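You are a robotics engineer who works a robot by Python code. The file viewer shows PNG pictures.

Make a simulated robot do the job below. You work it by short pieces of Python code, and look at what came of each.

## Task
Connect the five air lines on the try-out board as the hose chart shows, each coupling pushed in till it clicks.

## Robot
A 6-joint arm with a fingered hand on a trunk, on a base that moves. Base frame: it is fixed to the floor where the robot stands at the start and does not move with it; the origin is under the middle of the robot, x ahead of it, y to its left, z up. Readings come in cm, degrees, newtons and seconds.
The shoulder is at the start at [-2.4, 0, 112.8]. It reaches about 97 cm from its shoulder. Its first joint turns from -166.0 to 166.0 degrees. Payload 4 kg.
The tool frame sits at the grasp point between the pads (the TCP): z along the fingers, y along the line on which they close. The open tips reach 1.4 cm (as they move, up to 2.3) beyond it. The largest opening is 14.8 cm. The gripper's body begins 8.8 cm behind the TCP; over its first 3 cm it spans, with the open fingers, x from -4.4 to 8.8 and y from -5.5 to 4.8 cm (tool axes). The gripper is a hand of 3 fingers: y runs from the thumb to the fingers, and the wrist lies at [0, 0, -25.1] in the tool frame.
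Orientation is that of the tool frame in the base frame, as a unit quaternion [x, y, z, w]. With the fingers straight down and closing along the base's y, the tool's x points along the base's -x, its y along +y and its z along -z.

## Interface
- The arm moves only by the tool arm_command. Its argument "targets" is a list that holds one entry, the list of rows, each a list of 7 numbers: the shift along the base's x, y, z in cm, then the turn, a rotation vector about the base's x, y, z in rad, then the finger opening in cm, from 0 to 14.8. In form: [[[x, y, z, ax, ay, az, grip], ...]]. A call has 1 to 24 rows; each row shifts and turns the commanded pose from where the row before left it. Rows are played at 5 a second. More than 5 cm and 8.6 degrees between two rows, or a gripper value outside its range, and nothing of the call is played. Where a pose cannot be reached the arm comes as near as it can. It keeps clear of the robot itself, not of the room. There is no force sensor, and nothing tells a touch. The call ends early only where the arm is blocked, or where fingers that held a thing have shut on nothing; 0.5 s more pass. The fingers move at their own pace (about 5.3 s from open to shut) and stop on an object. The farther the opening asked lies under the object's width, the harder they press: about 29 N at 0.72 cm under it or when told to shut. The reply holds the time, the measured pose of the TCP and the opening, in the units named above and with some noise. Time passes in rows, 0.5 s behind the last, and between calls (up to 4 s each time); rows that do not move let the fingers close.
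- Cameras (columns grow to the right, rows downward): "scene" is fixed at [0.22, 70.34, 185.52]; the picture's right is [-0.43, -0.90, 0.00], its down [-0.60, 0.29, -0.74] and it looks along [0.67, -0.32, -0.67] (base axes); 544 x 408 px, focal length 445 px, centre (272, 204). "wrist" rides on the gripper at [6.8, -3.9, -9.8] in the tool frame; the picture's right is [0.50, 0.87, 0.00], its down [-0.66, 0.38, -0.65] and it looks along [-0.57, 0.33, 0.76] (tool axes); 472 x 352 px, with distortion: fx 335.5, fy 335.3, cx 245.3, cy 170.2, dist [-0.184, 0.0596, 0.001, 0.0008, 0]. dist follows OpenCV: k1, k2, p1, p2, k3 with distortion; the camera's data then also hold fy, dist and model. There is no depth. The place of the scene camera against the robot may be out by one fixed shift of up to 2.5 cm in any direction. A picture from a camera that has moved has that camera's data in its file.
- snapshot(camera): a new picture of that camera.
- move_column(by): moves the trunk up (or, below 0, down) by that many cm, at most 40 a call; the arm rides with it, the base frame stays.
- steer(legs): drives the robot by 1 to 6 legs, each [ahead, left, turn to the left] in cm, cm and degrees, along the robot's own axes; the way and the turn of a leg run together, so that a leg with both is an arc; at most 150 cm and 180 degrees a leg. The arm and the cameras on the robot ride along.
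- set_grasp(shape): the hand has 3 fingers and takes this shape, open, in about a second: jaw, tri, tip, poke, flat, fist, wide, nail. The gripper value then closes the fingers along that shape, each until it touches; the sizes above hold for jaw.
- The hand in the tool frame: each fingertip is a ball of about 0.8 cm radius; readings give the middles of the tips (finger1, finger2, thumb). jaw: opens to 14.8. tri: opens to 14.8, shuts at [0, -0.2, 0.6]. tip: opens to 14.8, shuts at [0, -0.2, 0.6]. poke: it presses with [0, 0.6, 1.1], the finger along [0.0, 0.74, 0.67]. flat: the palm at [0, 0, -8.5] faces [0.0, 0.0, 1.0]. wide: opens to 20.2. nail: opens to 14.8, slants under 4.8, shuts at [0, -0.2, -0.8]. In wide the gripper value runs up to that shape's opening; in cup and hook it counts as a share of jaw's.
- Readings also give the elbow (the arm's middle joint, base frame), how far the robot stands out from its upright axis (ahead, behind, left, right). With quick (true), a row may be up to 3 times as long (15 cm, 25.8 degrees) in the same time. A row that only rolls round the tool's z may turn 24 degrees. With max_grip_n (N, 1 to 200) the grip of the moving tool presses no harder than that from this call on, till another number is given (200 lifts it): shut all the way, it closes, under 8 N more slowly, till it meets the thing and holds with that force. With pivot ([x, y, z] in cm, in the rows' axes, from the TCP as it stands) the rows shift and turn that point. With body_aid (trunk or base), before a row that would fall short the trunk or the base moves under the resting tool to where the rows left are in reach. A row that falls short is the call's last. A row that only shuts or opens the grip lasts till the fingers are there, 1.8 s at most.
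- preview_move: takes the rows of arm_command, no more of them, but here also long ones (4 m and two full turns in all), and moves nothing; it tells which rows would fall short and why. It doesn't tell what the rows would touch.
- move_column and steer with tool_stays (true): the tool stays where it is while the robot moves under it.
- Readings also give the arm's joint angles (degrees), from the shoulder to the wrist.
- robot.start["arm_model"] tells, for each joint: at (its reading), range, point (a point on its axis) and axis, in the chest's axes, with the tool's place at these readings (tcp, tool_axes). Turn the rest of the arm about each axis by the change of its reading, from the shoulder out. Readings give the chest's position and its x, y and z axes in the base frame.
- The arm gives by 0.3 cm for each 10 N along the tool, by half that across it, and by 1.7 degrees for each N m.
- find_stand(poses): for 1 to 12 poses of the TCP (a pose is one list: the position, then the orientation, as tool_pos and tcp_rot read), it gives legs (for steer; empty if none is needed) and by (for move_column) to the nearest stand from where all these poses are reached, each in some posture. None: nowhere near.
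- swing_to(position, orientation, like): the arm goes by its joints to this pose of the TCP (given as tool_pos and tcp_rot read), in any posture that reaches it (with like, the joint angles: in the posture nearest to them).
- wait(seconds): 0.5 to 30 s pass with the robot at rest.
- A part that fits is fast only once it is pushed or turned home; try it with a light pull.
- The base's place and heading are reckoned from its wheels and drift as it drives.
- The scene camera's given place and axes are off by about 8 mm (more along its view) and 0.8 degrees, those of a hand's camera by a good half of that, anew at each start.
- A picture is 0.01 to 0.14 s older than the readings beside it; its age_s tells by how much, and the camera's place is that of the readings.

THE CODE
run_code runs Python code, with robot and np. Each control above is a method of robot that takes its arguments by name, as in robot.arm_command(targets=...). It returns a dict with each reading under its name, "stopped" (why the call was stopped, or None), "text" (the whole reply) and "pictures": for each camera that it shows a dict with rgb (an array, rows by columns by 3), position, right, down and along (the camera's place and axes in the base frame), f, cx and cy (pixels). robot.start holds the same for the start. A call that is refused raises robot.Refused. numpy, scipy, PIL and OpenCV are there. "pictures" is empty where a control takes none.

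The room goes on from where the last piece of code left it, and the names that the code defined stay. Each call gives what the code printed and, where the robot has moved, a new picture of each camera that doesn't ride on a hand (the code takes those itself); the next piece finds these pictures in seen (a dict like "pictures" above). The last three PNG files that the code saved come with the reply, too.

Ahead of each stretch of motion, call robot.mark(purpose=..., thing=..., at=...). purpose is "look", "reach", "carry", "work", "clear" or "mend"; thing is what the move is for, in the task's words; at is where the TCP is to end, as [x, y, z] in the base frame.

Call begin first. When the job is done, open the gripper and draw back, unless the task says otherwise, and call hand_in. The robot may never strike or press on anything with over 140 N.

Request:
begin()

```text
The code runs in /workdir/runs/start0.
clock: 0.0
tool_pos: [23.64, 25.35, 137.34]
tcp_rot: [0.0, 1.0, 0.0, 0.001]
width: 14.8
shape: jaw
fingertips: [[7.15, 4.01, 0.62], [-7.09, 4.16, 0.6], [-0.05, -8.18, 0.6]]
joint angles: [-52.5, -5.2, 0.0, 76.2, -6.1, 104.4, -39.2]
elbow: [2.92, 0.43, 150.09]
trunk travel left (down, up): [-27.7, 4.0]
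robot x, y, heading: [-0.04, 0.03, -0.0]
stands out: [31.9, 27.6, 33.5, 26.0]
chest position: [-5.22, -0.03, 113.19]
chest axes: [[0.9916, 0.0, -0.1296], [0.0, 1.0, 0.0], [0.1296, 0.0, 0.9916]]
at 0 s; pictures: scene
```

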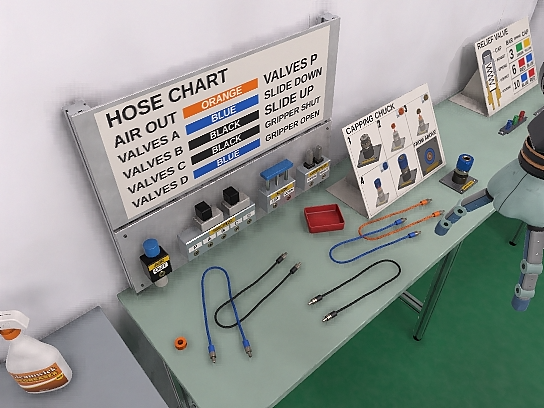

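```python
import numpy as np, cv2
from PIL import Image
s=robot.start
for k,v in s.items():
    if k not in('pictures',): print(k,':',v)
p=s['pictures']['scene']
print({k:v for k,v in p.items() if k!='rgb'})
Image.fromarray(p['rgb']).resize((1632,1224),Image.LANCZOS).save('scene.png')
w=robot.snapshot(camera='wrist')
print(w.keys())
pw=w['pictures']['wrist']
print({k:v for k,v in pw.items() if k!='rgb'})
Image.fromarray(pw['rgb']).resize((944,704),Image.LANCZOS).save('w.png')
```

```text
stopped : None
text : clock: 0.0
tool_pos: [23.64, 25.35, 137.34]
tcp_rot: [0.0, 1.0, 0.0, 0.001]
width: 14.8
shape: jaw
fingertips: [[7.15, 4.01, 0.62], [-7.09, 4.16, 0.6], [-0.05, -8.18, 0.6]]
joint angles: [-52.5, -5.2, 0.0, 76.2, -6.1, 104.4, -39.2]
elbow: [2.92, 0.43, 150.09]
trunk travel left (down, up): [-27.7, 4.0]
robot x, y, heading: [-0.04, 0.03, -0.0]
stands out: [31.9, 27.6, 33.5, 26.0]
chest position: [-5.22, -0.03, 113.19]
chest axes: [[0.9916, 0.0, -0.1296], [0.0, 1.0, 0.0], [0.1296, 0.0, 0.9916]]
clock : 0.0
tool_pos : [23.64, 25.35, 137.34]
tcp_rot : [0.0, 1.0, 0.0, 0.001]
width : 14.8
shape : jaw
fingertips : [[7.15, 4.01, 0.62], [-7.09, 4.16, 0.6], [-0.05, -8.18, 0.6]]
joint angles : [-52.5, -5.2, 0.0, 76.2, -6.1, 104.4, -39.2]
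elbow : [2.92, 0.43, 150.09]
trunk travel left (down, up) : [-27.7, 4.0]
robot x, y, heading : [-0.04, 0.03, -0.0]
stands out : [31.9, 27.6, 33.5, 26.0]
chest position : [-5.22, -0.03, 113.19]
chest axes : [[0.9916, 0.0, -0.1296], [0.0, 1.0, 0.0], [0.1296, 0.0, 0.9916]]
arm_model : {'at': [-52.53, -5.24, 0.0, 76.19, -6.11, 104.42, -39.24], 'range': [[-164.0, 164.0], [-84.0, 118.0], [0.0, 0.0], [2.0, 147.0], [-164.0, 164.0], [-115.0, 115.0], [-172.0, 172.0]], 'point': [[3.0, 0.0, -16.75], [3.0, 0.0, 0.0], [2.38, -0.81, 11.19], [3.22, 0.29, 37.63], [8.83, 7.6, 44.83], [22.34, 25.23, 52.5], [23.25, 25.23, 45.56]], 'axis': [[0.0, 0.0, -1.0], [-0.7937, 0.6084, 0.0], [0.0, 0.0, 0.0], [-0.7937, 0.6084, 0.0], [0.575, 0.7502, 0.3264], [-0.768, 0.6325, -0.1006], [0.1298, -0.0001, -0.9915]], 'slides': [False, False, False, False, False, False, False], 'tcp': [25.6, 25.23, 27.65], 'tool_axes': [[-0.9915, -0.0001, -0.1298], [-0.0001, 1.0, -0.0001], [0.1298, -0.0001, -0.9915]]}
{'position': array([  0.22,  70.34, 185.52]), 'right': array([-0.4338, -0.901 ,  0.    ]), 'down': array([-0.6036,  0.2906, -0.7425]), 'along': array([ 0.669 , -0.3221, -0.6699]), 'f': 444.8, 'cx': 272.0, 'cy': 204.0, 'age_s': 0.037}
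dict_keys(['stopped', 'text', 'taken', 'pictures'])
{'position': array([ 16.88,  21.33, 147.07]), 'right': array([-5.009e-01,  8.656e-01,  5.000e-04]), 'down': array([0.6543, 0.3783, 0.6548]), 'along': array([ 0.5666,  0.3283, -0.7558]), 'f': 335.5, 'cx': 245.3, 'cy': 170.2, 'fy': 335.3, 'dist': array([-0.184 ,  0.0596,  0.001 ,  0.0008,  0.    ]), 'model': 'radial', 'age_s': 0.047}
at 0 s; pictures: scene.png, w.png
```

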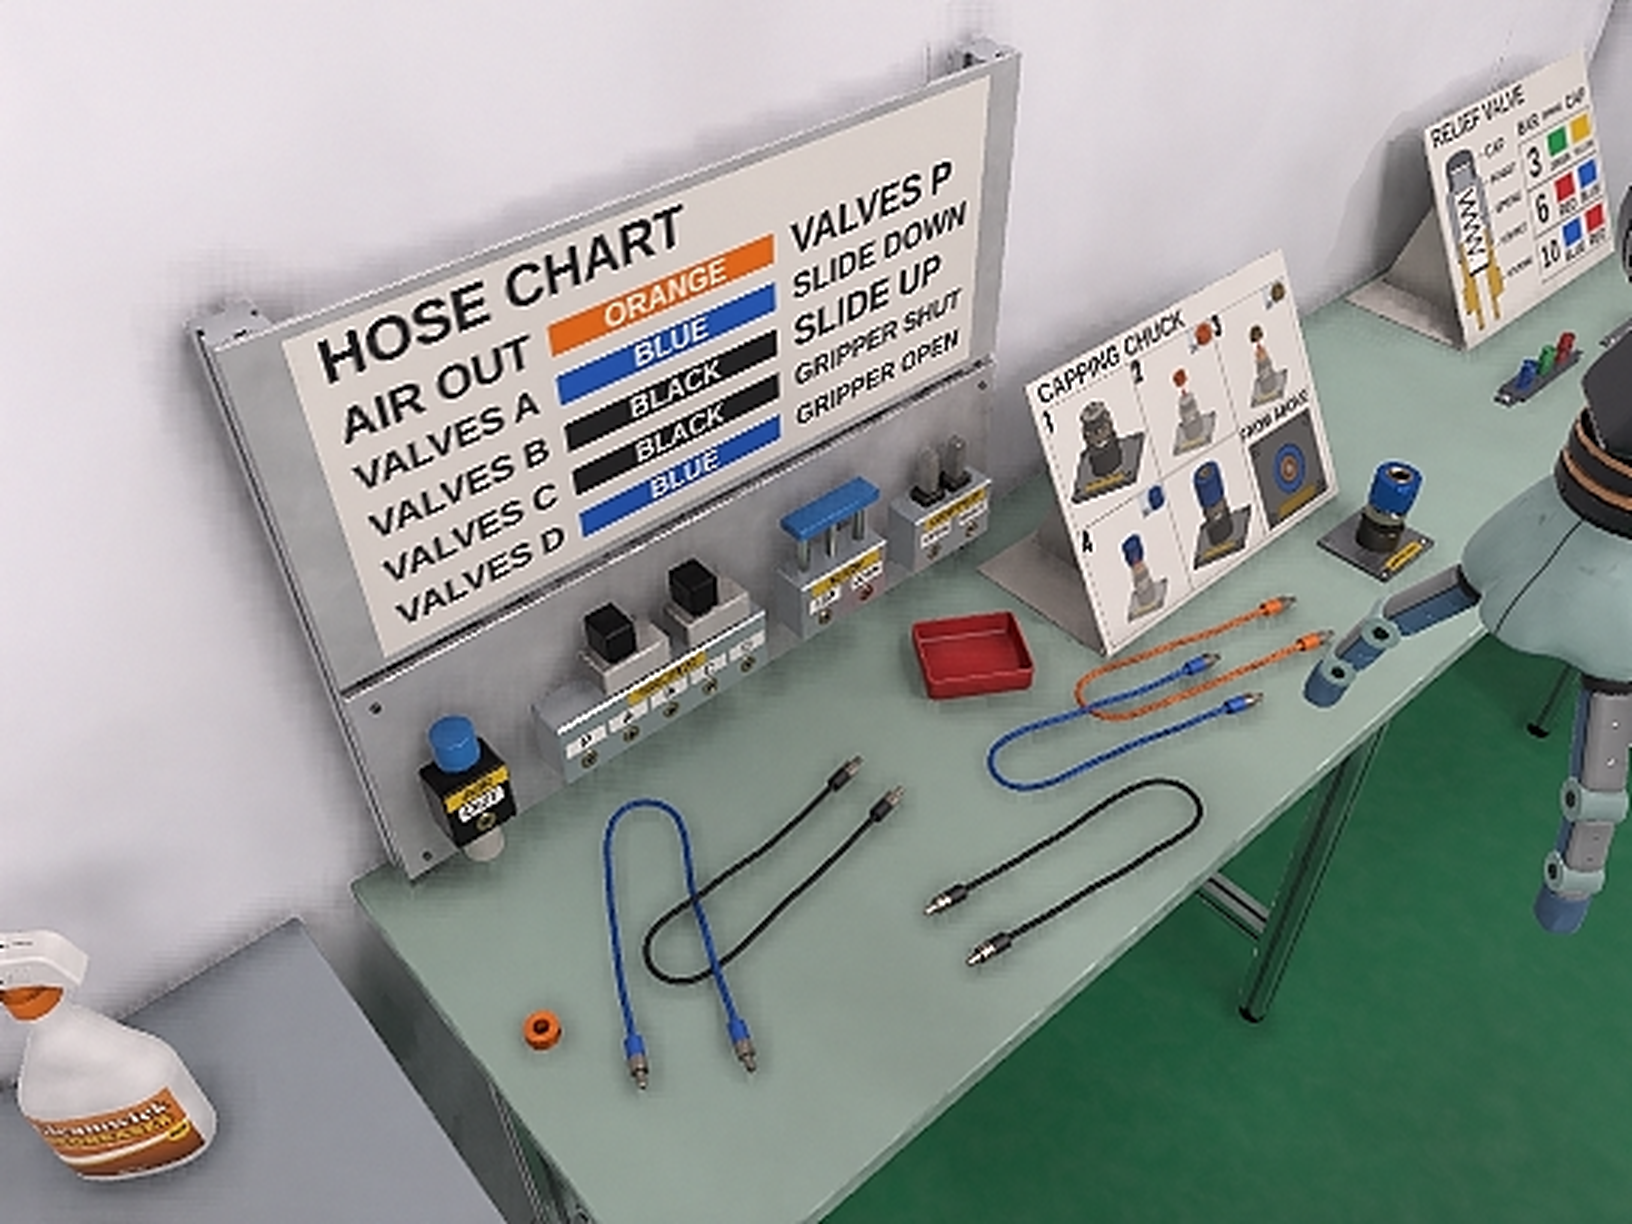

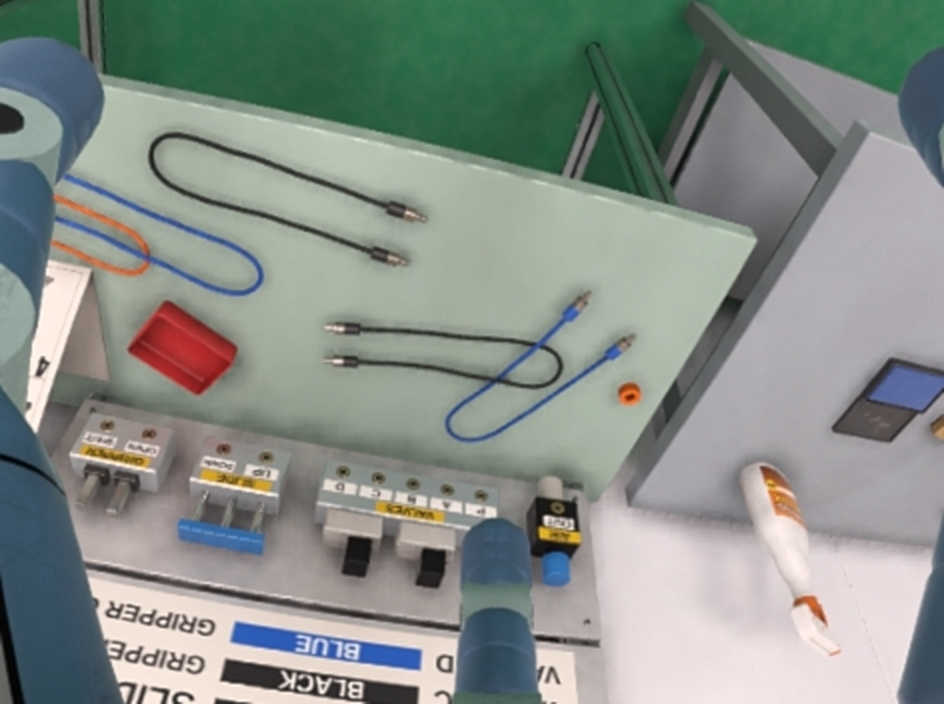

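```python
from scipy.spatial.transform import Rotation as R
def snap(cam,n=4):
    ims=[];ps=[]
    for i in range(n):
        r=robot.snapshot(camera=cam); p=r['pictures'][cam]; ims.append(p['rgb'].astype(float)); ps.append(p)
    p=dict(p); p['rgb']=np.clip(np.mean(ims,0)+.5,0,255).astype(np.uint8)
    for k in('position','right','down','along'): p[k]=np.mean([q[k] for q in ps],0)
    return p
def crop(p,x0,y0,x1,y1,s,name,grid=10):
    im=Image.fromarray(p['rgb'][y0:y1,x0:x1]).resize(((x1-x0)*s,(y1-y0)*s),Image.BICUBIC)
    a=np.array(im).copy()
    if grid:
        for x in range((x0//grid+1)*grid,x1,grid):
            X=int((x-x0+.5)*s); cv2.line(a,(X,0),(X,8),(255,255,0),1); cv2.putText(a,str(x),(X-12,20),0,0.4,(255,255,0),1)
        for y in range((y0//grid+1)*grid,y1,grid):
            Y=int((y-y0+.5)*s); cv2.line(a,(0,Y),(8,Y),(255,255,0),1); cv2.putText(a,str(y),(10,Y+4),0,0.4,(255,255,0),1)
    Image.fromarray(a).save(name)
def ray(p,u,v):
    if 'dist' in p:
        K=np.array([[p['f'],0,p['cx']],[0,p['fy'],p['cy']],[0,0,1]])
        x,y=cv2.undistortPointsIter(np.array([[[u,v]]],float),K,np.array(p['dist']),None,None,(3,50,1e-9))[0,0]
    else: x,y=(u-p['cx'])/p['f'],(v-p['cy'])/p['f']
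    d=x*np.array(p['right'])+y*np.array(p['down'])+np.array(p['along'])
    return np.array(p['position'],float),d/np.linalg.norm(d)
def proj(p,X):
    X=np.atleast_2d(np.array(X,float))-p['position']
    c=np.stack([X@p['right'],X@p['down'],X@p['along']],1)
    if 'dist' in p:
        K=np.array([[p['f'],0,p['cx']],[0,p['fy'],p['cy']],[0,0,1]])
        return cv2.projectPoints(c,np.zeros(3),np.zeros(3),K,np.array(p['dist']))[0][:,0]
    return c[:,:2]/c[:,2:]*p['f']+[p['cx'],p['cy']]
def tri(obs):
    A=np.zeros((3,3));b=np.zeros(3);rs=[ray(*o) for o in obs]
    for o,d in rs:
        M=np.eye(3)-np.outer(d,d);A+=M;b+=M@o
    X=np.linalg.solve(A,b)
    return X,[float(np.linalg.norm(np.cross(X-o,d))) for o,d in rs]
def onz(p,u,v,z):
    o,d=ray(p,u,v); return o+d*(z-o[2])/d[2]
np.set_printoptions(precision=3,suppress=True,linewidth=150)
S0=snap('scene',8);W0=snap('wrist',8)
print(w['taken'])
crop(S0,130,130,350,300,7,'a.png')
crop(W0,20,180,310,310,5,'b.png')
crop(W0,60,50,330,230,5,'c.png')
```

```text
at 0 s; pictures: a.png, b.png, c.png
```

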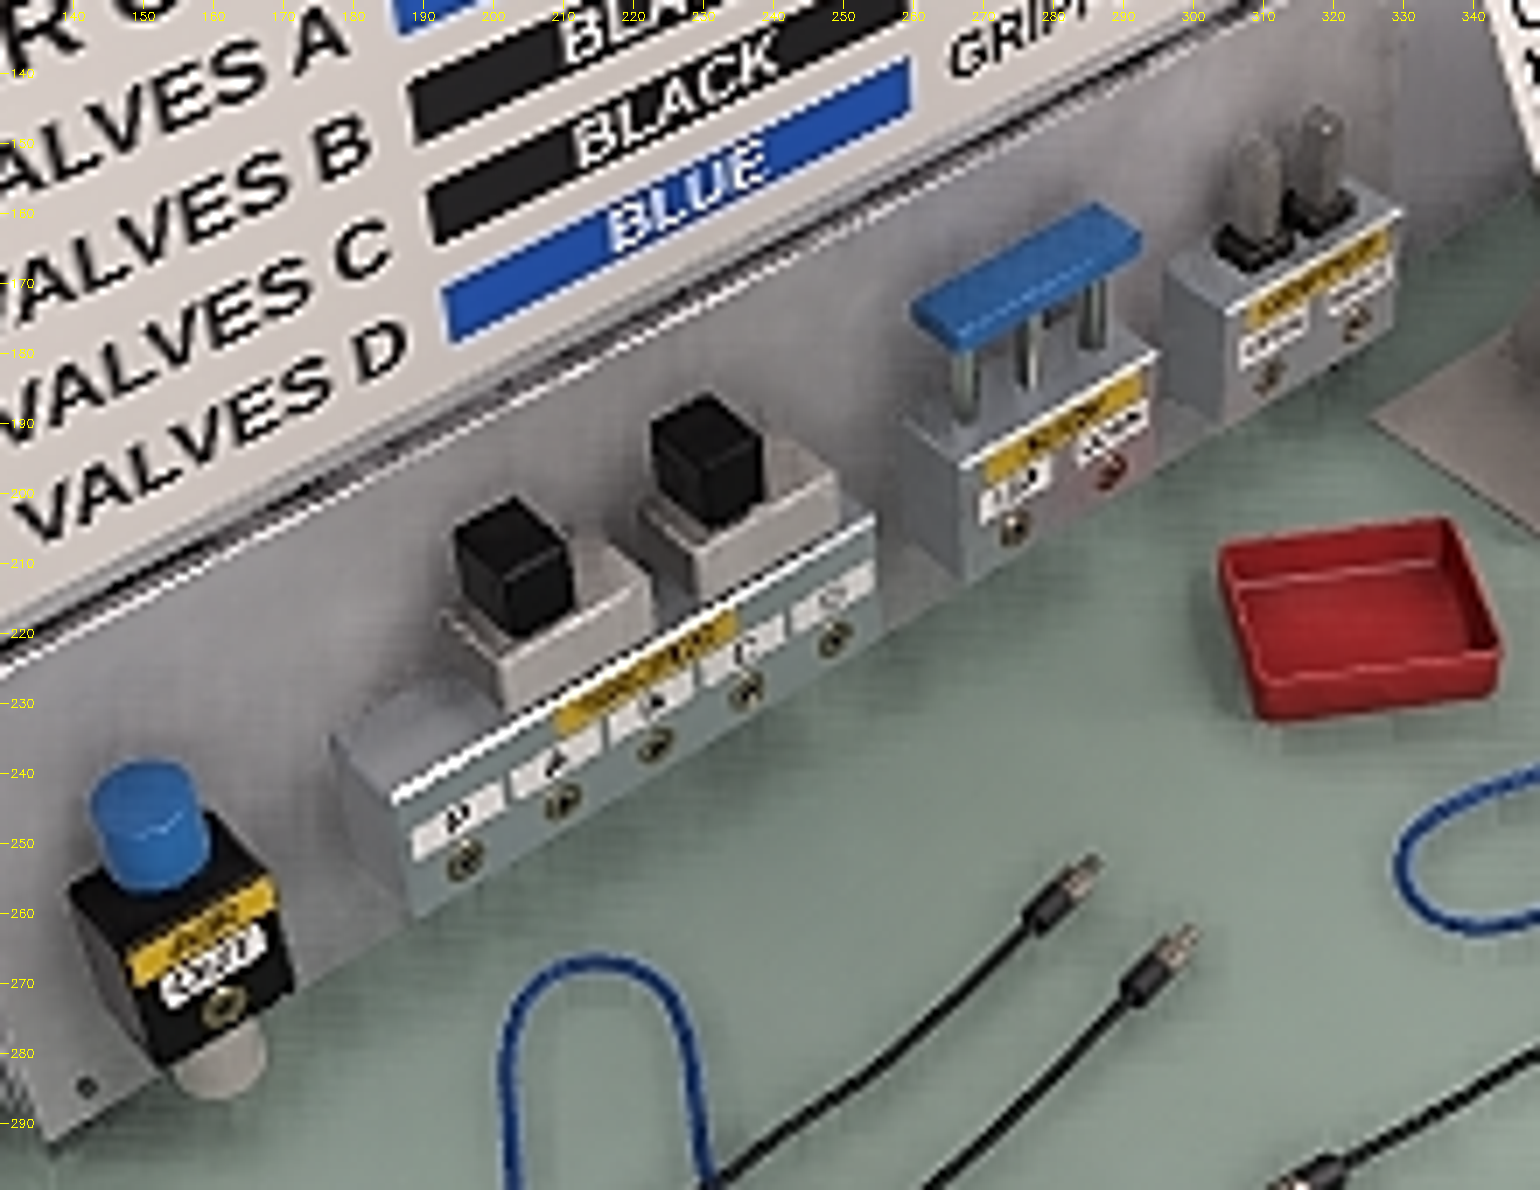

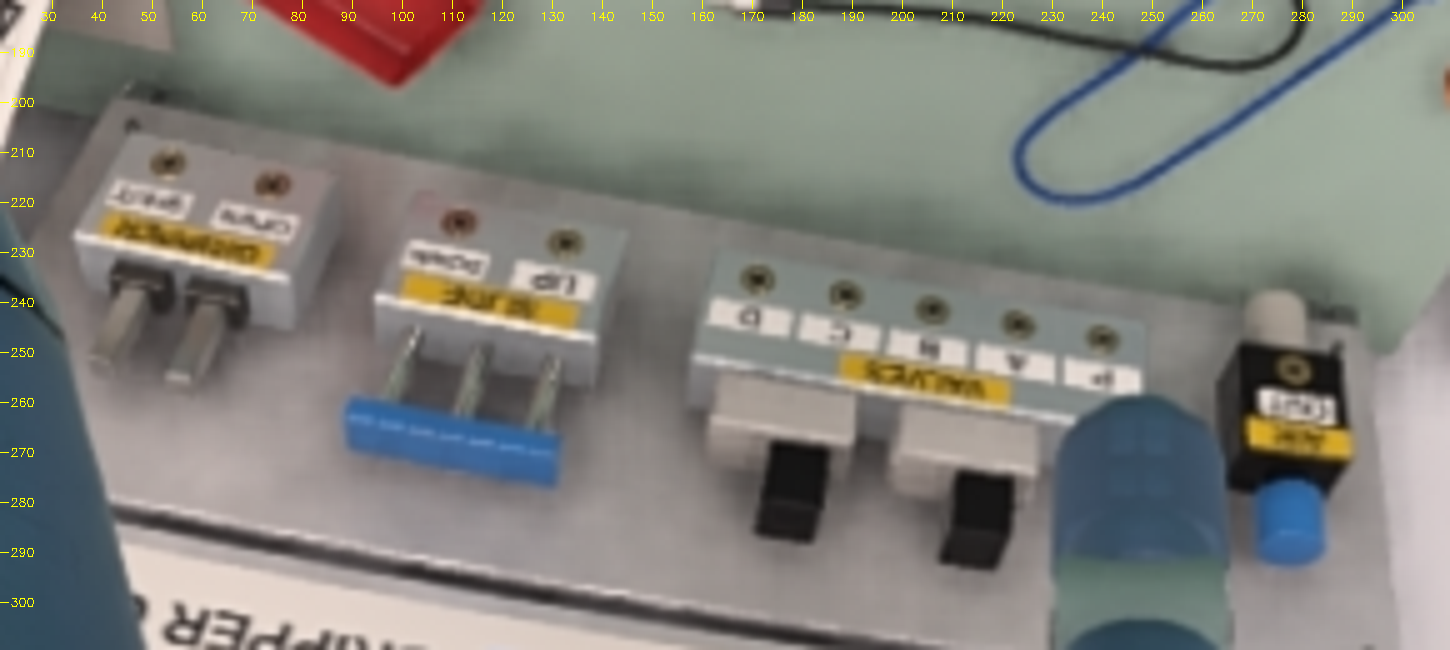

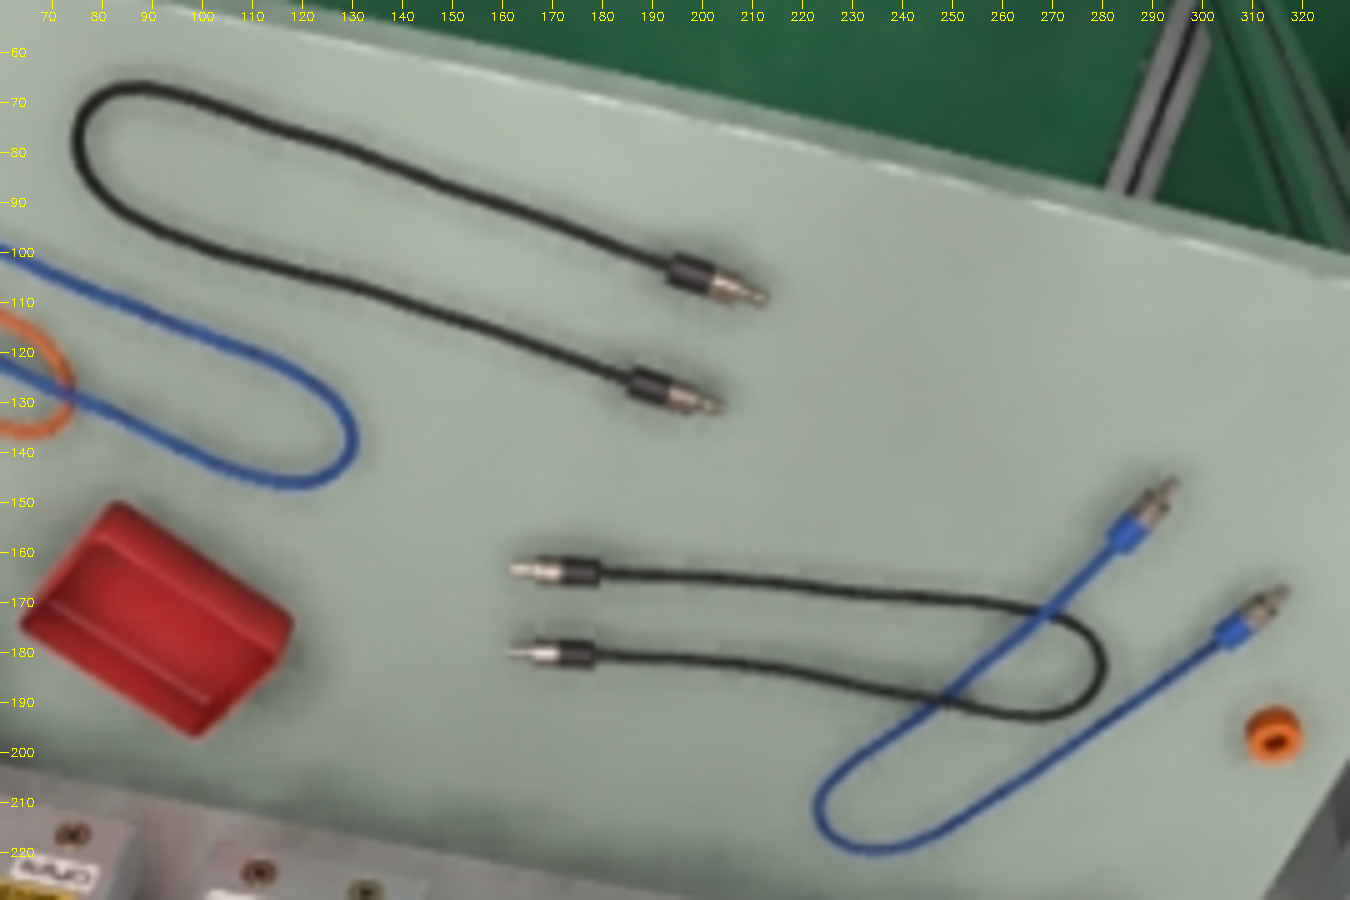

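```python
def cp(X,Y,x0,y0,s): return (X/s+x0-.5,Y/s+y0-.5)
names=['OUT','P','A','B','C','D','UP','DOWN','OPEN','SHUT']
sp=[(224,1007),(464,861),(562,801),(655,745),(746,691),(834,639),(1013,528),(1111,471),(1269,376),(1356,324)]
wp=[(1294,369),(1102,339),(1018,324),(932,310),(846,295),(758,279),(566,242),(459,222),(273,185),(169,163)]
Sp={n:cp(*a,130,130,7) for n,a in zip(names,sp)}
Wp={n:cp(*a,20,180,5) for n,a in zip(names,wp)}
for n in names:
    print(n,tri([(S0,*Sp[n]),(W0,*Wp[n])]))
crop(S0,170,240,350,375,8,'a.png')
crop(S0,290,180,470,335,8,'b.png')
```

```text
OUT (array([75.756, 64.639, 97.156]), [0.9601802260404122, 0.960180226040402])
P (array([78.5  , 54.739, 97.209]), [1.0774165714742108, 1.077416571474218])
A (array([79.59 , 50.467, 97.283]), [1.1842612784787556, 1.1842612784787405])
B (array([80.771, 46.246, 97.298]), [1.2141539225325448, 1.214153922532562])
C (array([81.827, 42.02 , 97.391]), [1.265709695661282, 1.2657096956612883])
D (array([82.972, 37.766, 97.394]), [1.3061695579800137, 1.3061695579800088])
UP (array([85.685, 28.527, 97.303]), [1.494507583223082, 1.4945075832230554])
DOWN (array([86.874, 23.376, 97.506]), [1.5440890813572294, 1.544089081357204])
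OPEN (array([89.454, 14.345, 97.459]), [1.6492900661277186, 1.6492900661277312])
SHUT (array([90.816,  9.196, 97.507]), [1.7436559325493246, 1.7436559325493417])
at 0 s; pictures: a.png, b.png
```

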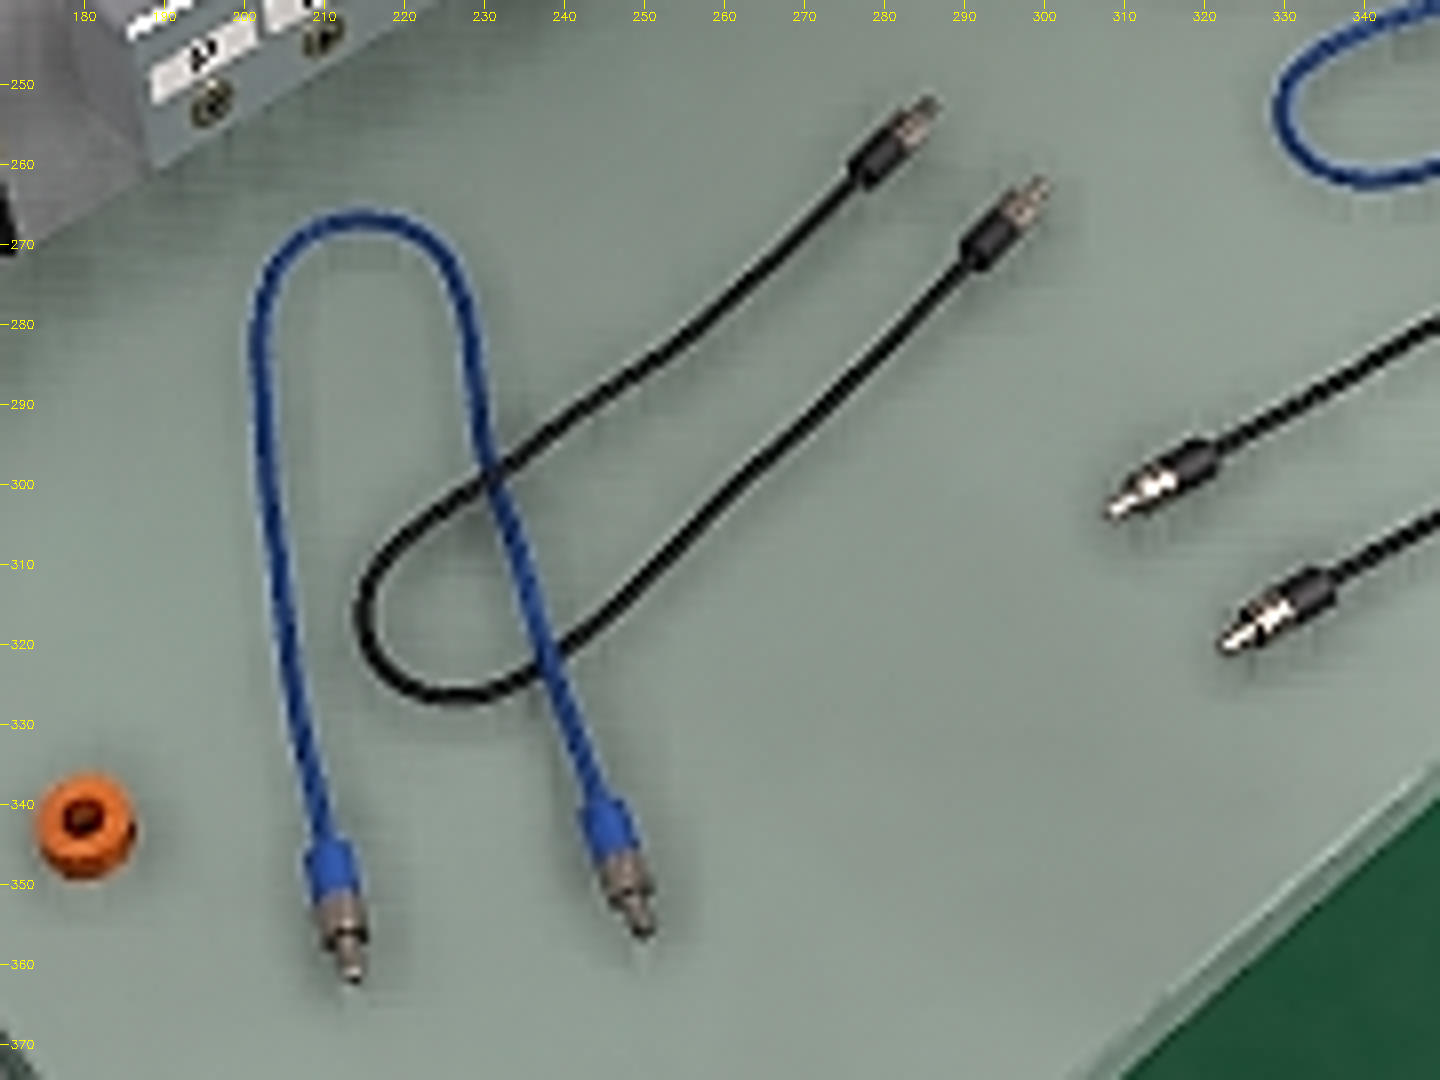

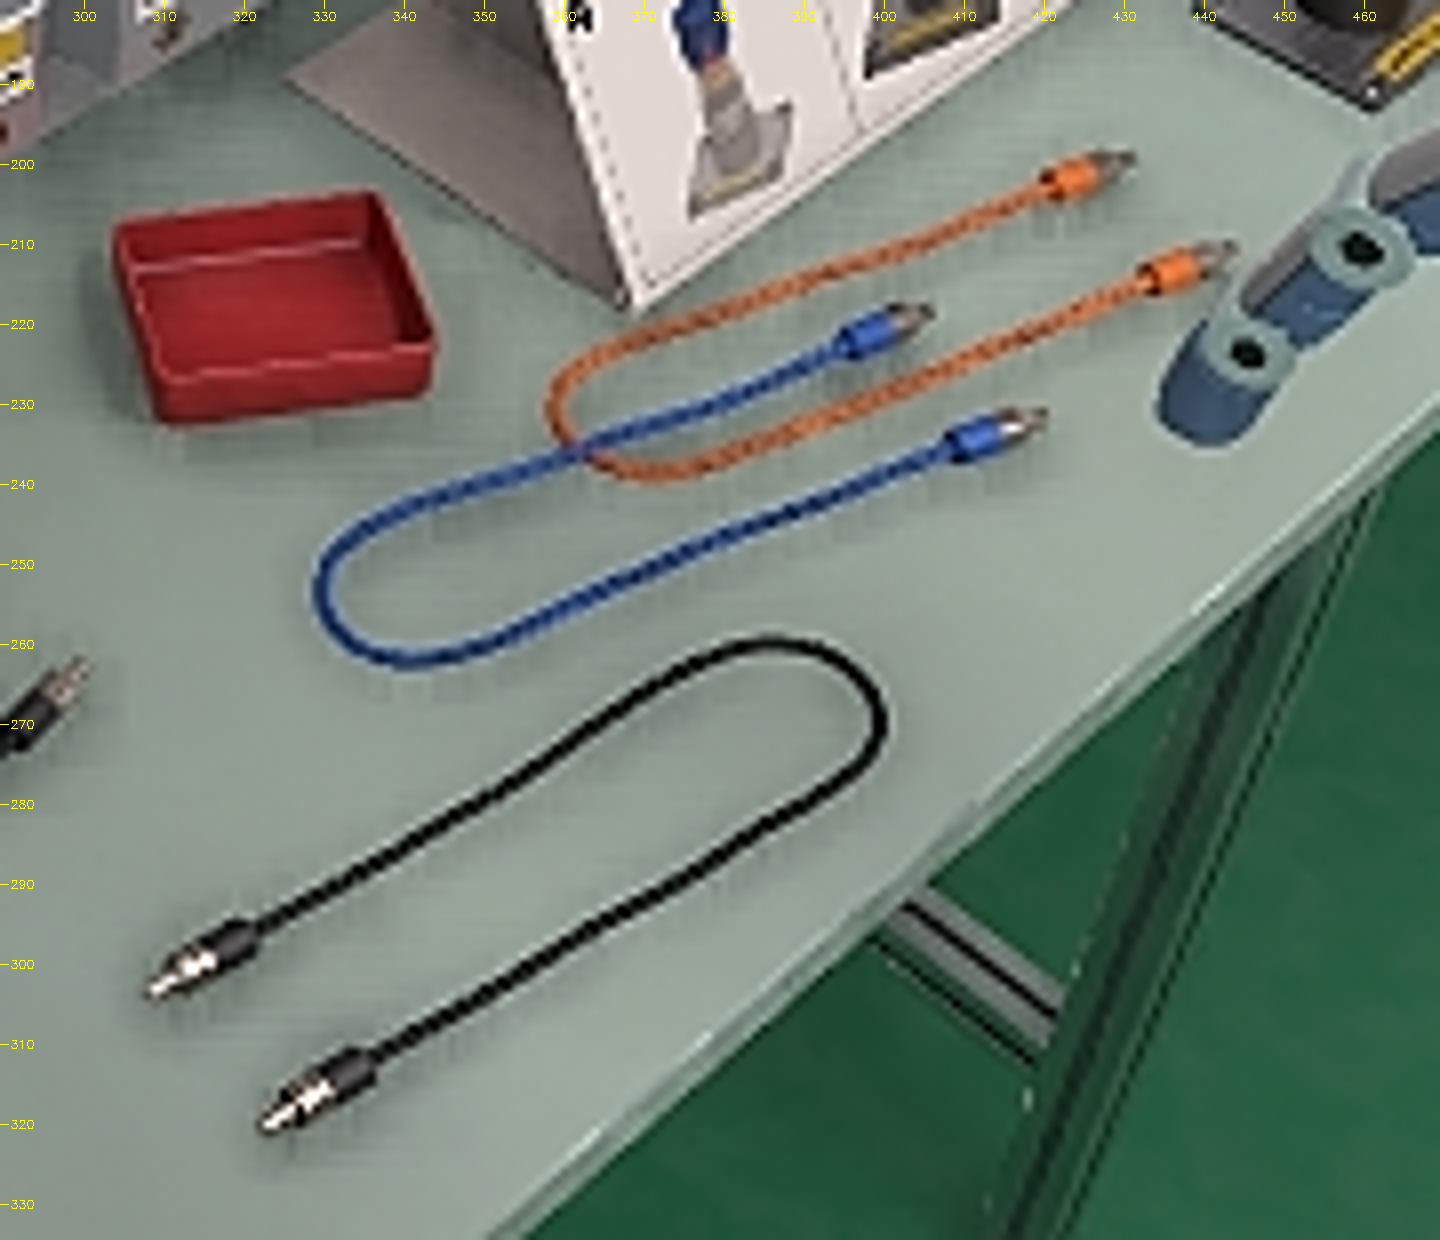

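```python
# tip and rear of couplings
Sc={'b1L_t':cp(353,978,170,240,8),'b1L_r':cp(326,842,170,240,8),'b1R_t':cp(644,934,170,240,8),'b1R_r':cp(600,798,170,240,8),
'k1F_t':cp(932,100,170,240,8),'k1F_r':cp(857,178,170,240,8),'k1N_t':cp(1044,182,170,240,8),'k1N_r':cp(970,260,170,240,8),
'k2F_t':cp(1107,514,170,240,8),'k2F_r':cp(1215,450,170,240,8),'k2N_t':cp(1222,648,170,240,8),'k2N_r':cp(1330,580,170,240,8),
'nut':cp(84,817,170,240,8),
'oF_t':cp(1133,157,290,180,8),'oF_r':cp(1045,186,290,180,8),'oN_t':cp(1236,248,290,180,8),'oN_r':cp(1143,281,290,180,8),
'b2F_t':cp(932,311,290,180,8),'b2F_r':cp(842,346,290,180,8),'b2N_t':cp(1046,414,290,180,8),'b2N_r':cp(950,447,290,180,8)}
Wc={'b1L_t':cp(1288,589,60,50,5),'b1L_r':cp(1218,641,60,50,5),'b1R_t':cp(1175,480,60,50,5),'b1R_r':cp(1115,547,60,50,5),
'k1F_t':cp(509,652,60,50,5),'k1F_r':cp(596,654,60,50,5),'k1N_t':cp(512,569,60,50,5),'k1N_r':cp(601,572,60,50,5),
'k2F_t':cp(724,406,60,50,5),'k2F_r':cp(628,380,60,50,5),'k2N_t':cp(768,298,60,50,5),'k2N_r':cp(668,267,60,50,5),'nut':cp(1275,741,60,50,5)}
for n in Wc: print(n,tri([(S0,*Sc[n]),(W0,*Wc[n])]))
print('tablecorner back left',tri([(S0,352/3-.5,884/3-.5),(W0,600/2-.5,501/2-.5)]))
print(proj(S0,[[23.64-7.15,25.35+4.01,137.34-.6],[23.64+7.09,25.35+4.16,137.34-.6]]), cp(1208,405,290,180,8),(1560/3,910/3))
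```

```text
b1L_t (array([51.876, 60.075, 89.732]), [0.774013396572295, 0.7740133965723102])
b1L_r (array([56.292, 59.32 , 89.568]), [0.8641429443436944, 0.864142944343708])
b1R_t (array([49.457, 51.988, 89.763]), [0.8006284883299772, 0.8006284883299774])
b1R_r (array([53.636, 51.564, 90.293]), [0.9136599233853163, 0.913659923385299])
k1F_t (array([73.621, 30.439, 90.217]), [1.2886182480984298, 1.2886182480984105])
k1F_r (array([71.904, 34.212, 89.837]), [1.2198294722967438, 1.2198294722967482])
k1N_t (array([68.387, 28.732, 90.526]), [1.2397840340114998, 1.2397840340115185])
k1N_r (array([66.768, 32.419, 90.16 ]), [1.183009960398813, 1.1830099603988113])
k2F_t (array([55.433, 33.325, 90.735]), [1.1181789319127118, 1.1181789319127082])
k2F_r (array([55.771, 29.26 , 91.324]), [1.079437380029057, 1.0794373800290504])
k2N_t (array([49.611, 32.564, 91.061]), [0.958692188464401, 0.9586921884644042])
k2N_r (array([50.008, 28.521, 91.533]), [0.9642400741514554, 0.9642400741514525])
nut (array([60.024, 65.578, 89.885]), [0.8465197264384428, 0.8465197264384396])
tablecorner back left (array([81.119, 76.536, 88.77 ]), [1.095459899100267, 1.0954598991002777])
[[506.029 317.545]
 [430.154 243.874]] (440.5, 230.125) (520.0, 303.3333333333333)
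at 0 s; pictures: none, as the robot has not moved
```

```python
crop(S0,420,100,544,325,6,'a.png')
crop(W0,0,0,472,352,3,'b.png',20)
crop(S0,90,10,544,408,3,'c.png',20)
```

```text
at 0 s; pictures: a.png, b.png, c.png
```

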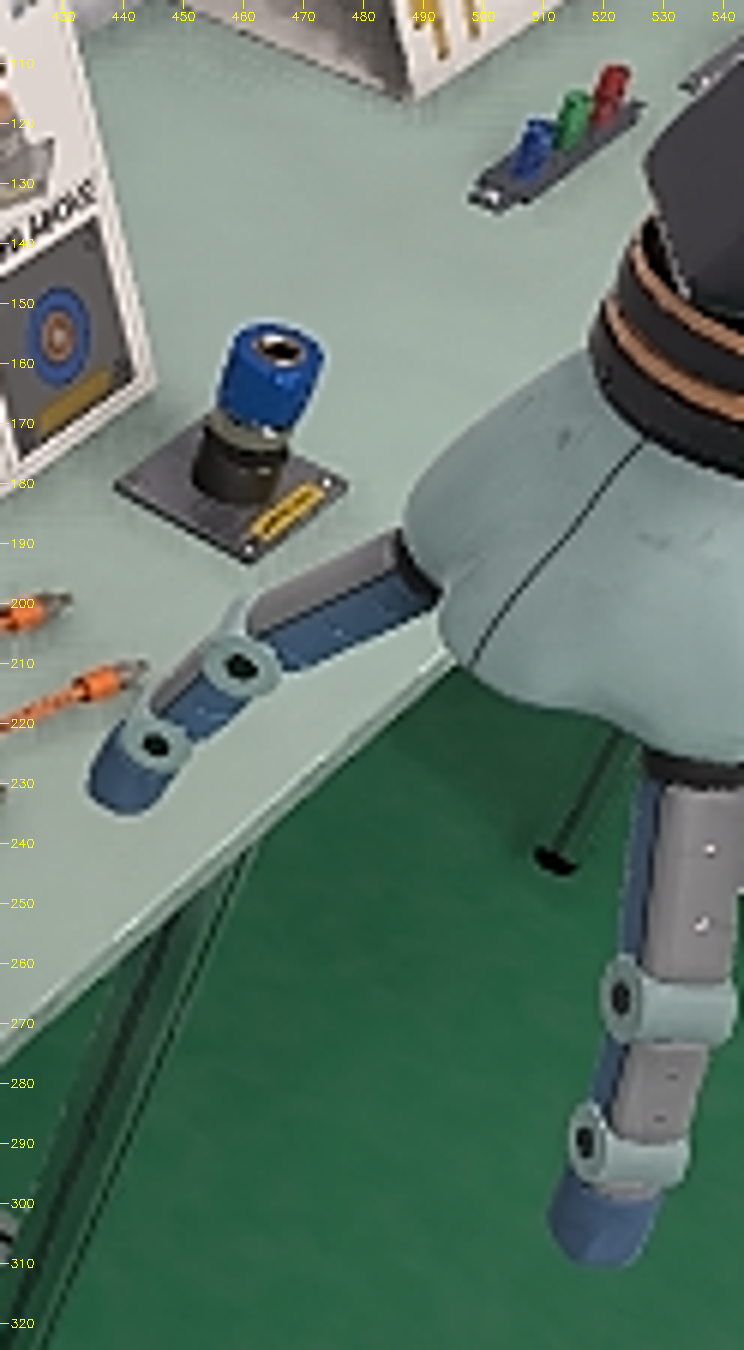

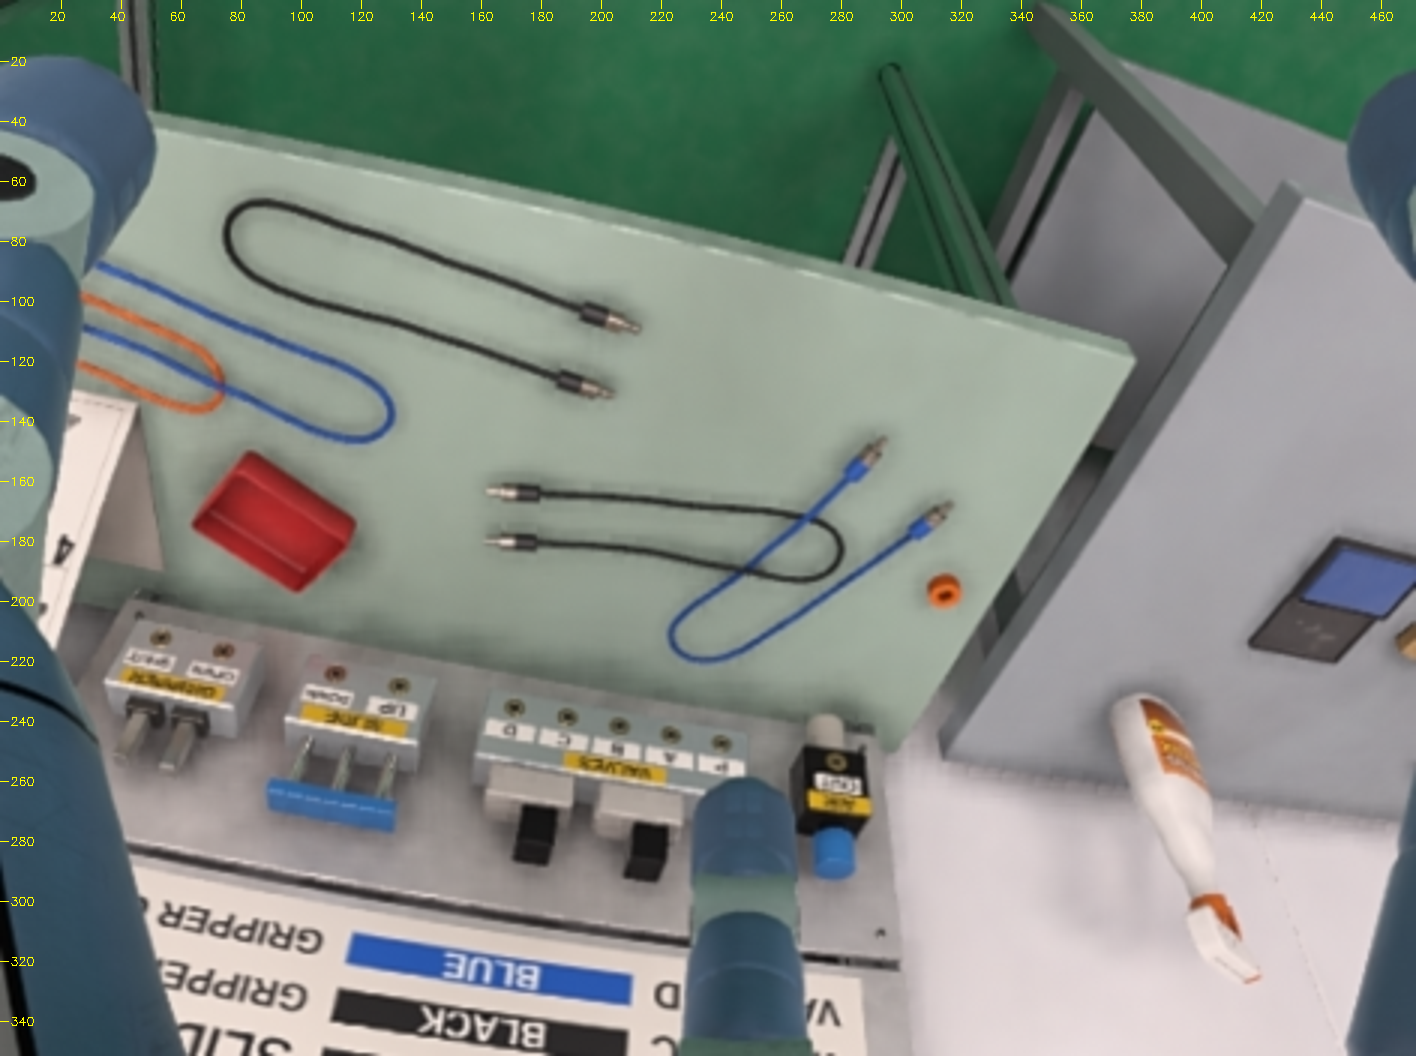

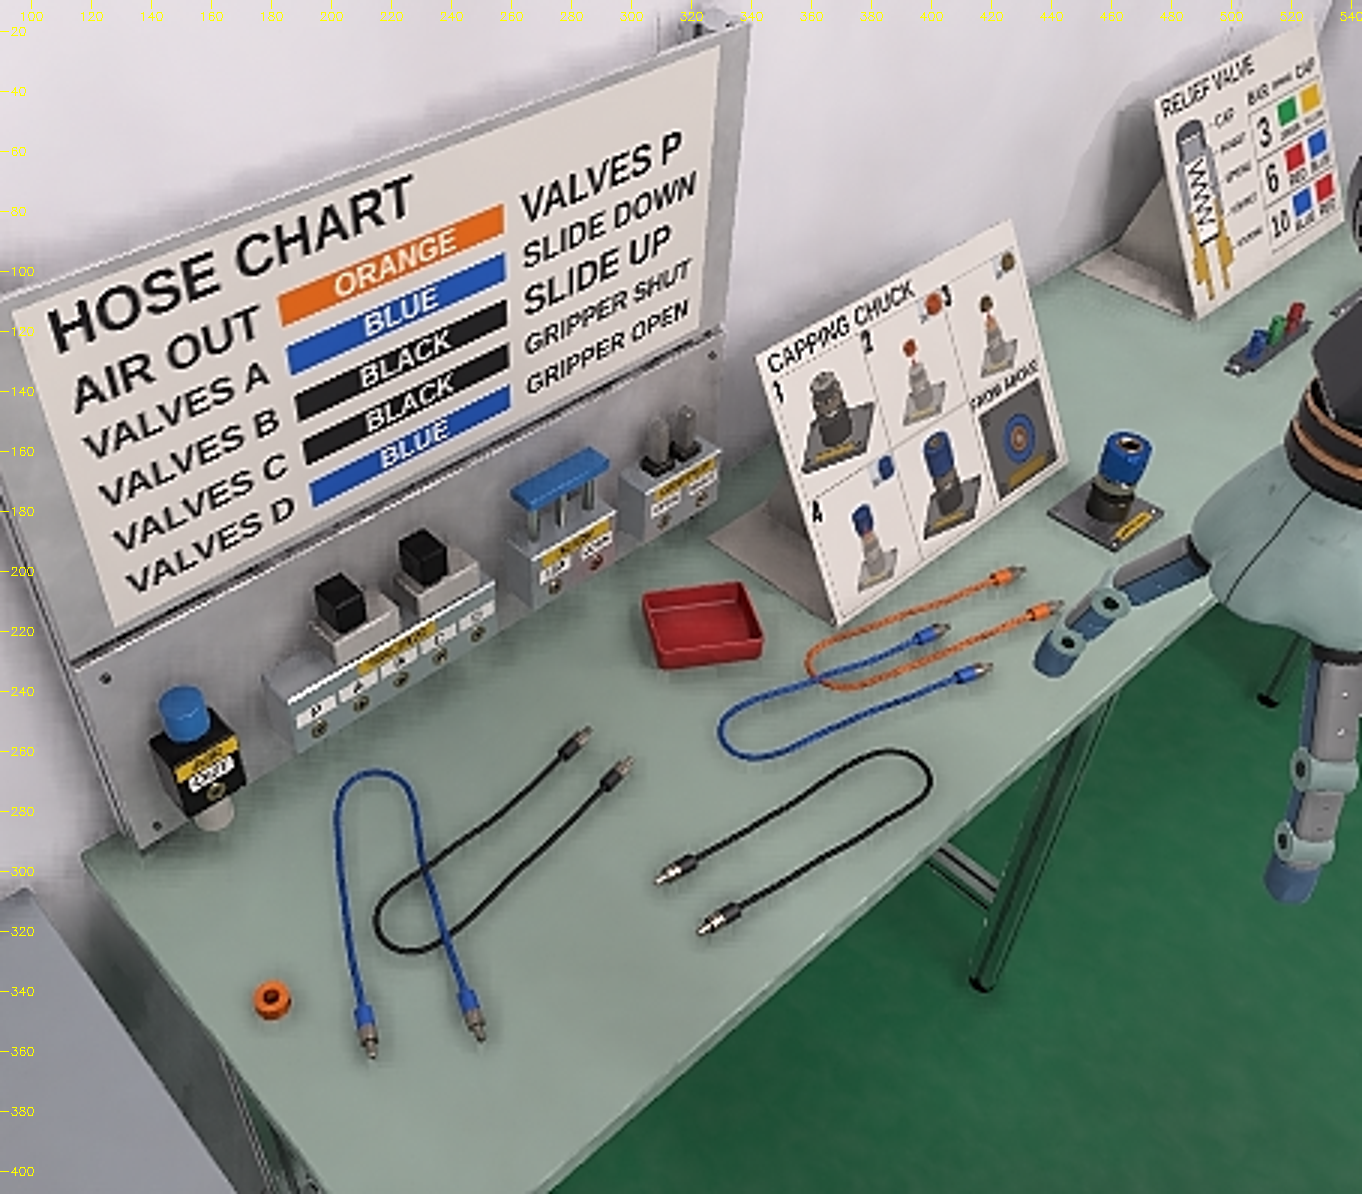

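```python
from scipy.optimize import least_squares
def corr(p,e):
    # e: shift (cam axes, cm) and rotvec (cam axes)
    M=np.stack([p['right'],p['down'],p['along']],1); U,_,Vt=np.linalg.svd(M); M=U@Vt
    q=dict(p); q['position']=p['position']+M@e[:3]; M2=M@R.from_rotvec(e[3:]).as_matrix()
    q['right'],q['down'],q['along']=M2.T; return q
Sx={'scrTL':cp(105,679,90,10,3),'scrBL':cp(87,1085,130,130,7),'tabBL':cp(82,855,90,10,3),'signBL':cp(634,314,290,180,8),'signback':cp(284,76,290,180,8),
 'tr1':cp(113,226,290,180,8),'tr2':cp(375,192,290,180,8),'tr3':cp(435,345,290,180,8),'tr4':cp(165,383,290,180,8)}
Wx={'scrTL':cp(880,932,0,0,3),'scrBL':cp(1337,349,20,180,5),'tabBL':cp(897,752,0,0,3),'signBL':cp(139,403,0,0,3),'signback':cp(163,570,0,0,3),
 'tr1':cp(196,738,60,50,5),'tr2':cp(20,623,60,50,5),'tr3':cp(96,538,60,50,5),'tr4':cp(278,662,60,50,5)}
SA={**Sp,**Sc,**Sx};WA={**Wp,**Wc,**Wx}
keys=list(WA)
X0=np.array([tri([(S0,*SA[k]),(W0,*WA[k])])[0] for k in keys])
Rt0=R.from_quat(s['tcp_rot']);tips0=Rt0.apply(s['fingertips'])+s['tool_pos']
def res(x):
    es,ew=x[:6],x[6:12];X=x[12:].reshape(-1,3);S=corr(S0,es);W=corr(W0,ew)
    r=[(proj(S,X)-[SA[k] for k in keys]).ravel()/.4,(proj(W,X)-[WA[k] for k in keys]).ravel()/.4]
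    r+=[es[:3]/1.8,es[3:]/np.radians(.6),ew[:3]/.35,ew[3:]/np.radians(.35)]
    zp=X[:10,2];r.append((zp-zp.mean())/.1)
    zc=X[10:22,2];r.append((zc-zc.mean())/.15)
    r.append((proj(S,tips0[:2])-[(440.3,229.3),(519.5,303)]).ravel()/1.)
    r.append((proj(W,tips0[1:2])-[(247.3,274)]).ravel()/2.)
    return np.concatenate(r)
o=least_squares(res,np.r_[np.zeros(12),X0.ravel()],loss='soft_l1')
es,ew=o.x[:6],o.x[6:12];print(o.cost,es[:3],np.degrees(es[3:]),ew[:3],np.degrees(ew[3:]))
X=o.x[12:].reshape(-1,3);Sk=corr(S0,es);Wk=corr(W0,ew)
d=X[0]-X[9];psi=np.arctan2(-d[0],d[1]);print(np.degrees(psi))
Rb=R.from_euler('z',psi).as_matrix()
for k,x in zip(keys,X):print(k,x,x@Rb)
zc=X[10:22,2].mean()
for k in Sc: 
    if k[0]=='o' or k[:2]=='b2': x=onz(Sk,*Sc[k],zc);print(k,x,x@Rb)
zt=zc-.7
for nm,uv in dict(edge1=cp(560,1180,90,10,3),edge2=cp(1100,688,90,10,3),left=cp(310,1170,90,10,3),signBR=cp(1068,462,90,10,3),chuckL=cp(1047,513,90,10,3),chuckN=cp(1113,551,90,10,3)).items():
    x=onz(Sk,*uv,zt);print(nm,x,x@Rb)
x=onz(Wk,1135/3,358/3,zt);print('corner',x,x@Rb)
x=onz(Sk,*cp(981,988,90,10,3),0);print('leg',x,x@Rb)
x=onz(Wk,890/3,68/3,0);print('leg',x,x@Rb)
print(proj(Wk,tips0),proj(W0,tips0))
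```

```text
290.82146946530986 [-23.742   0.217 -35.42 ] [-0.354 -0.919  0.641] [ 0.052 -0.383 -0.078] [-0.024 -0.22  -0.409]
15.425203887313721
OUT [117.849  96.628  58.892] [139.305  61.802  58.892]
P [122.663  79.576  58.887] [139.41   44.084  58.887]
A [124.647  72.224  58.891] [139.367  36.469  58.891]
B [126.709  64.941  58.888] [139.418  28.9    58.888]
C [128.671  57.653  58.895] [139.37   21.353  58.895]
D [130.652  50.305  58.891] [139.326  13.742  58.891]
UP [135.145  34.383  58.875] [139.422  -2.802  58.875]
DOWN [137.518  25.443  58.891] [139.332 -12.051  58.891]
OPEN [141.845   9.89   58.888] [139.366 -28.194  58.888]
SHUT [144.233   1.007  58.893] [139.305 -37.393  58.893]
b1L_t [77.326 89.158 44.781] [98.255 65.379 44.781]
b1L_r [84.901 87.795 44.738] [105.195  62.051  44.738]
b1R_t [73.199 75.132 44.698] [90.546 52.956 44.698]
b1R_r [80.938 74.481 44.85 ] [97.833 50.27  44.85 ]
k1F_t [115.988  37.52   44.758] [121.79    5.318  44.758]
k1F_r [112.488  44.14   44.706] [120.176  12.63   44.706]
k1N_t [107.235  34.462  44.764] [112.539   4.698  44.764]
k1N_r [103.94   40.973  44.715] [111.094  11.851  44.715]
k2F_t [84.635 42.519 44.744] [92.896 18.477 44.744]
k2F_r [85.863 35.262 44.809] [92.149 11.154 44.809]
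k2N_t [74.666 41.139 44.758] [82.919 19.798 44.758]
k2N_r [75.822 33.893 44.791] [82.106 12.505 44.791]
nut [91.226 98.575 45.549] [114.159  70.76   45.549]
scrTL [122.836 105.871  81.977] [146.57   69.386  81.977]
scrBL [122.973 105.771  50.306] [146.676  69.253  50.306]
tabBL [128.217 117.526  43.484] [154.859  79.19   43.484]
signBL [118.277 -12.704  43.498] [110.637 -43.706  43.498]
signback [149.939  -4.617  43.163] [143.31  -44.331  43.163]
tr1 [137.368  16.229  47.784] [136.737 -20.892  47.784]
tr2 [132.404  -1.036  47.446] [127.36  -36.215  47.446]
tr3 [118.005   3.432  48.484] [114.667 -28.079  48.484]
tr4 [122.918  20.376  48.888] [123.91  -13.051  48.888]
oF_t [114.88  -51.117  44.759] [ 97.146 -79.832  44.759]
oF_r [115.217 -43.853  44.759] [ 99.403 -72.919  44.759]
oN_t [104.672 -51.152  44.759] [ 87.296 -77.15   44.759]
oN_r [104.927 -43.541  44.759] [ 89.566 -69.882  44.759]
b2F_t [108.835 -29.388  44.759] [ 97.098 -57.277  44.759]
b2F_r [108.812 -22.156  44.759] [ 99.    -50.299  44.759]
b2N_t [ 98.069 -29.937  44.759] [ 86.574 -54.943  44.759]
b2N_r [ 98.453 -22.69   44.759] [ 88.872 -48.06   44.759]
edge1 [52.186 73.801 44.059] [69.936 57.262 44.059]
edge2 [ 86.377 -43.057  44.059] [ 71.813 -64.481  44.059]
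left [ 66.885 101.196  44.059] [91.392 79.761 44.059]
signBR [136.92  -80.874  44.059] [ 110.477 -114.379   44.059]
chuckL [126.211 -66.255  44.059] [104.042 -97.438  44.059]
chuckN [112.054 -69.603  44.059] [ 89.505 -96.9    44.059]
corner [47.632 95.086 44.059] [71.207 78.992 44.059]
leg [ 67.571 -14.099   0.   ] [ 61.387 -31.563   0.   ]
leg [42.951 61.003  0.   ] [57.629 47.382  0.   ]
[[457.791  64.39 ]
 [247.376 273.706]
 [ 39.289  65.895]] [[457.514  51.605]
 [247.8   267.576]
 [ 37.8    55.624]]
at 0 s; pictures: none, as the robot has not moved
```

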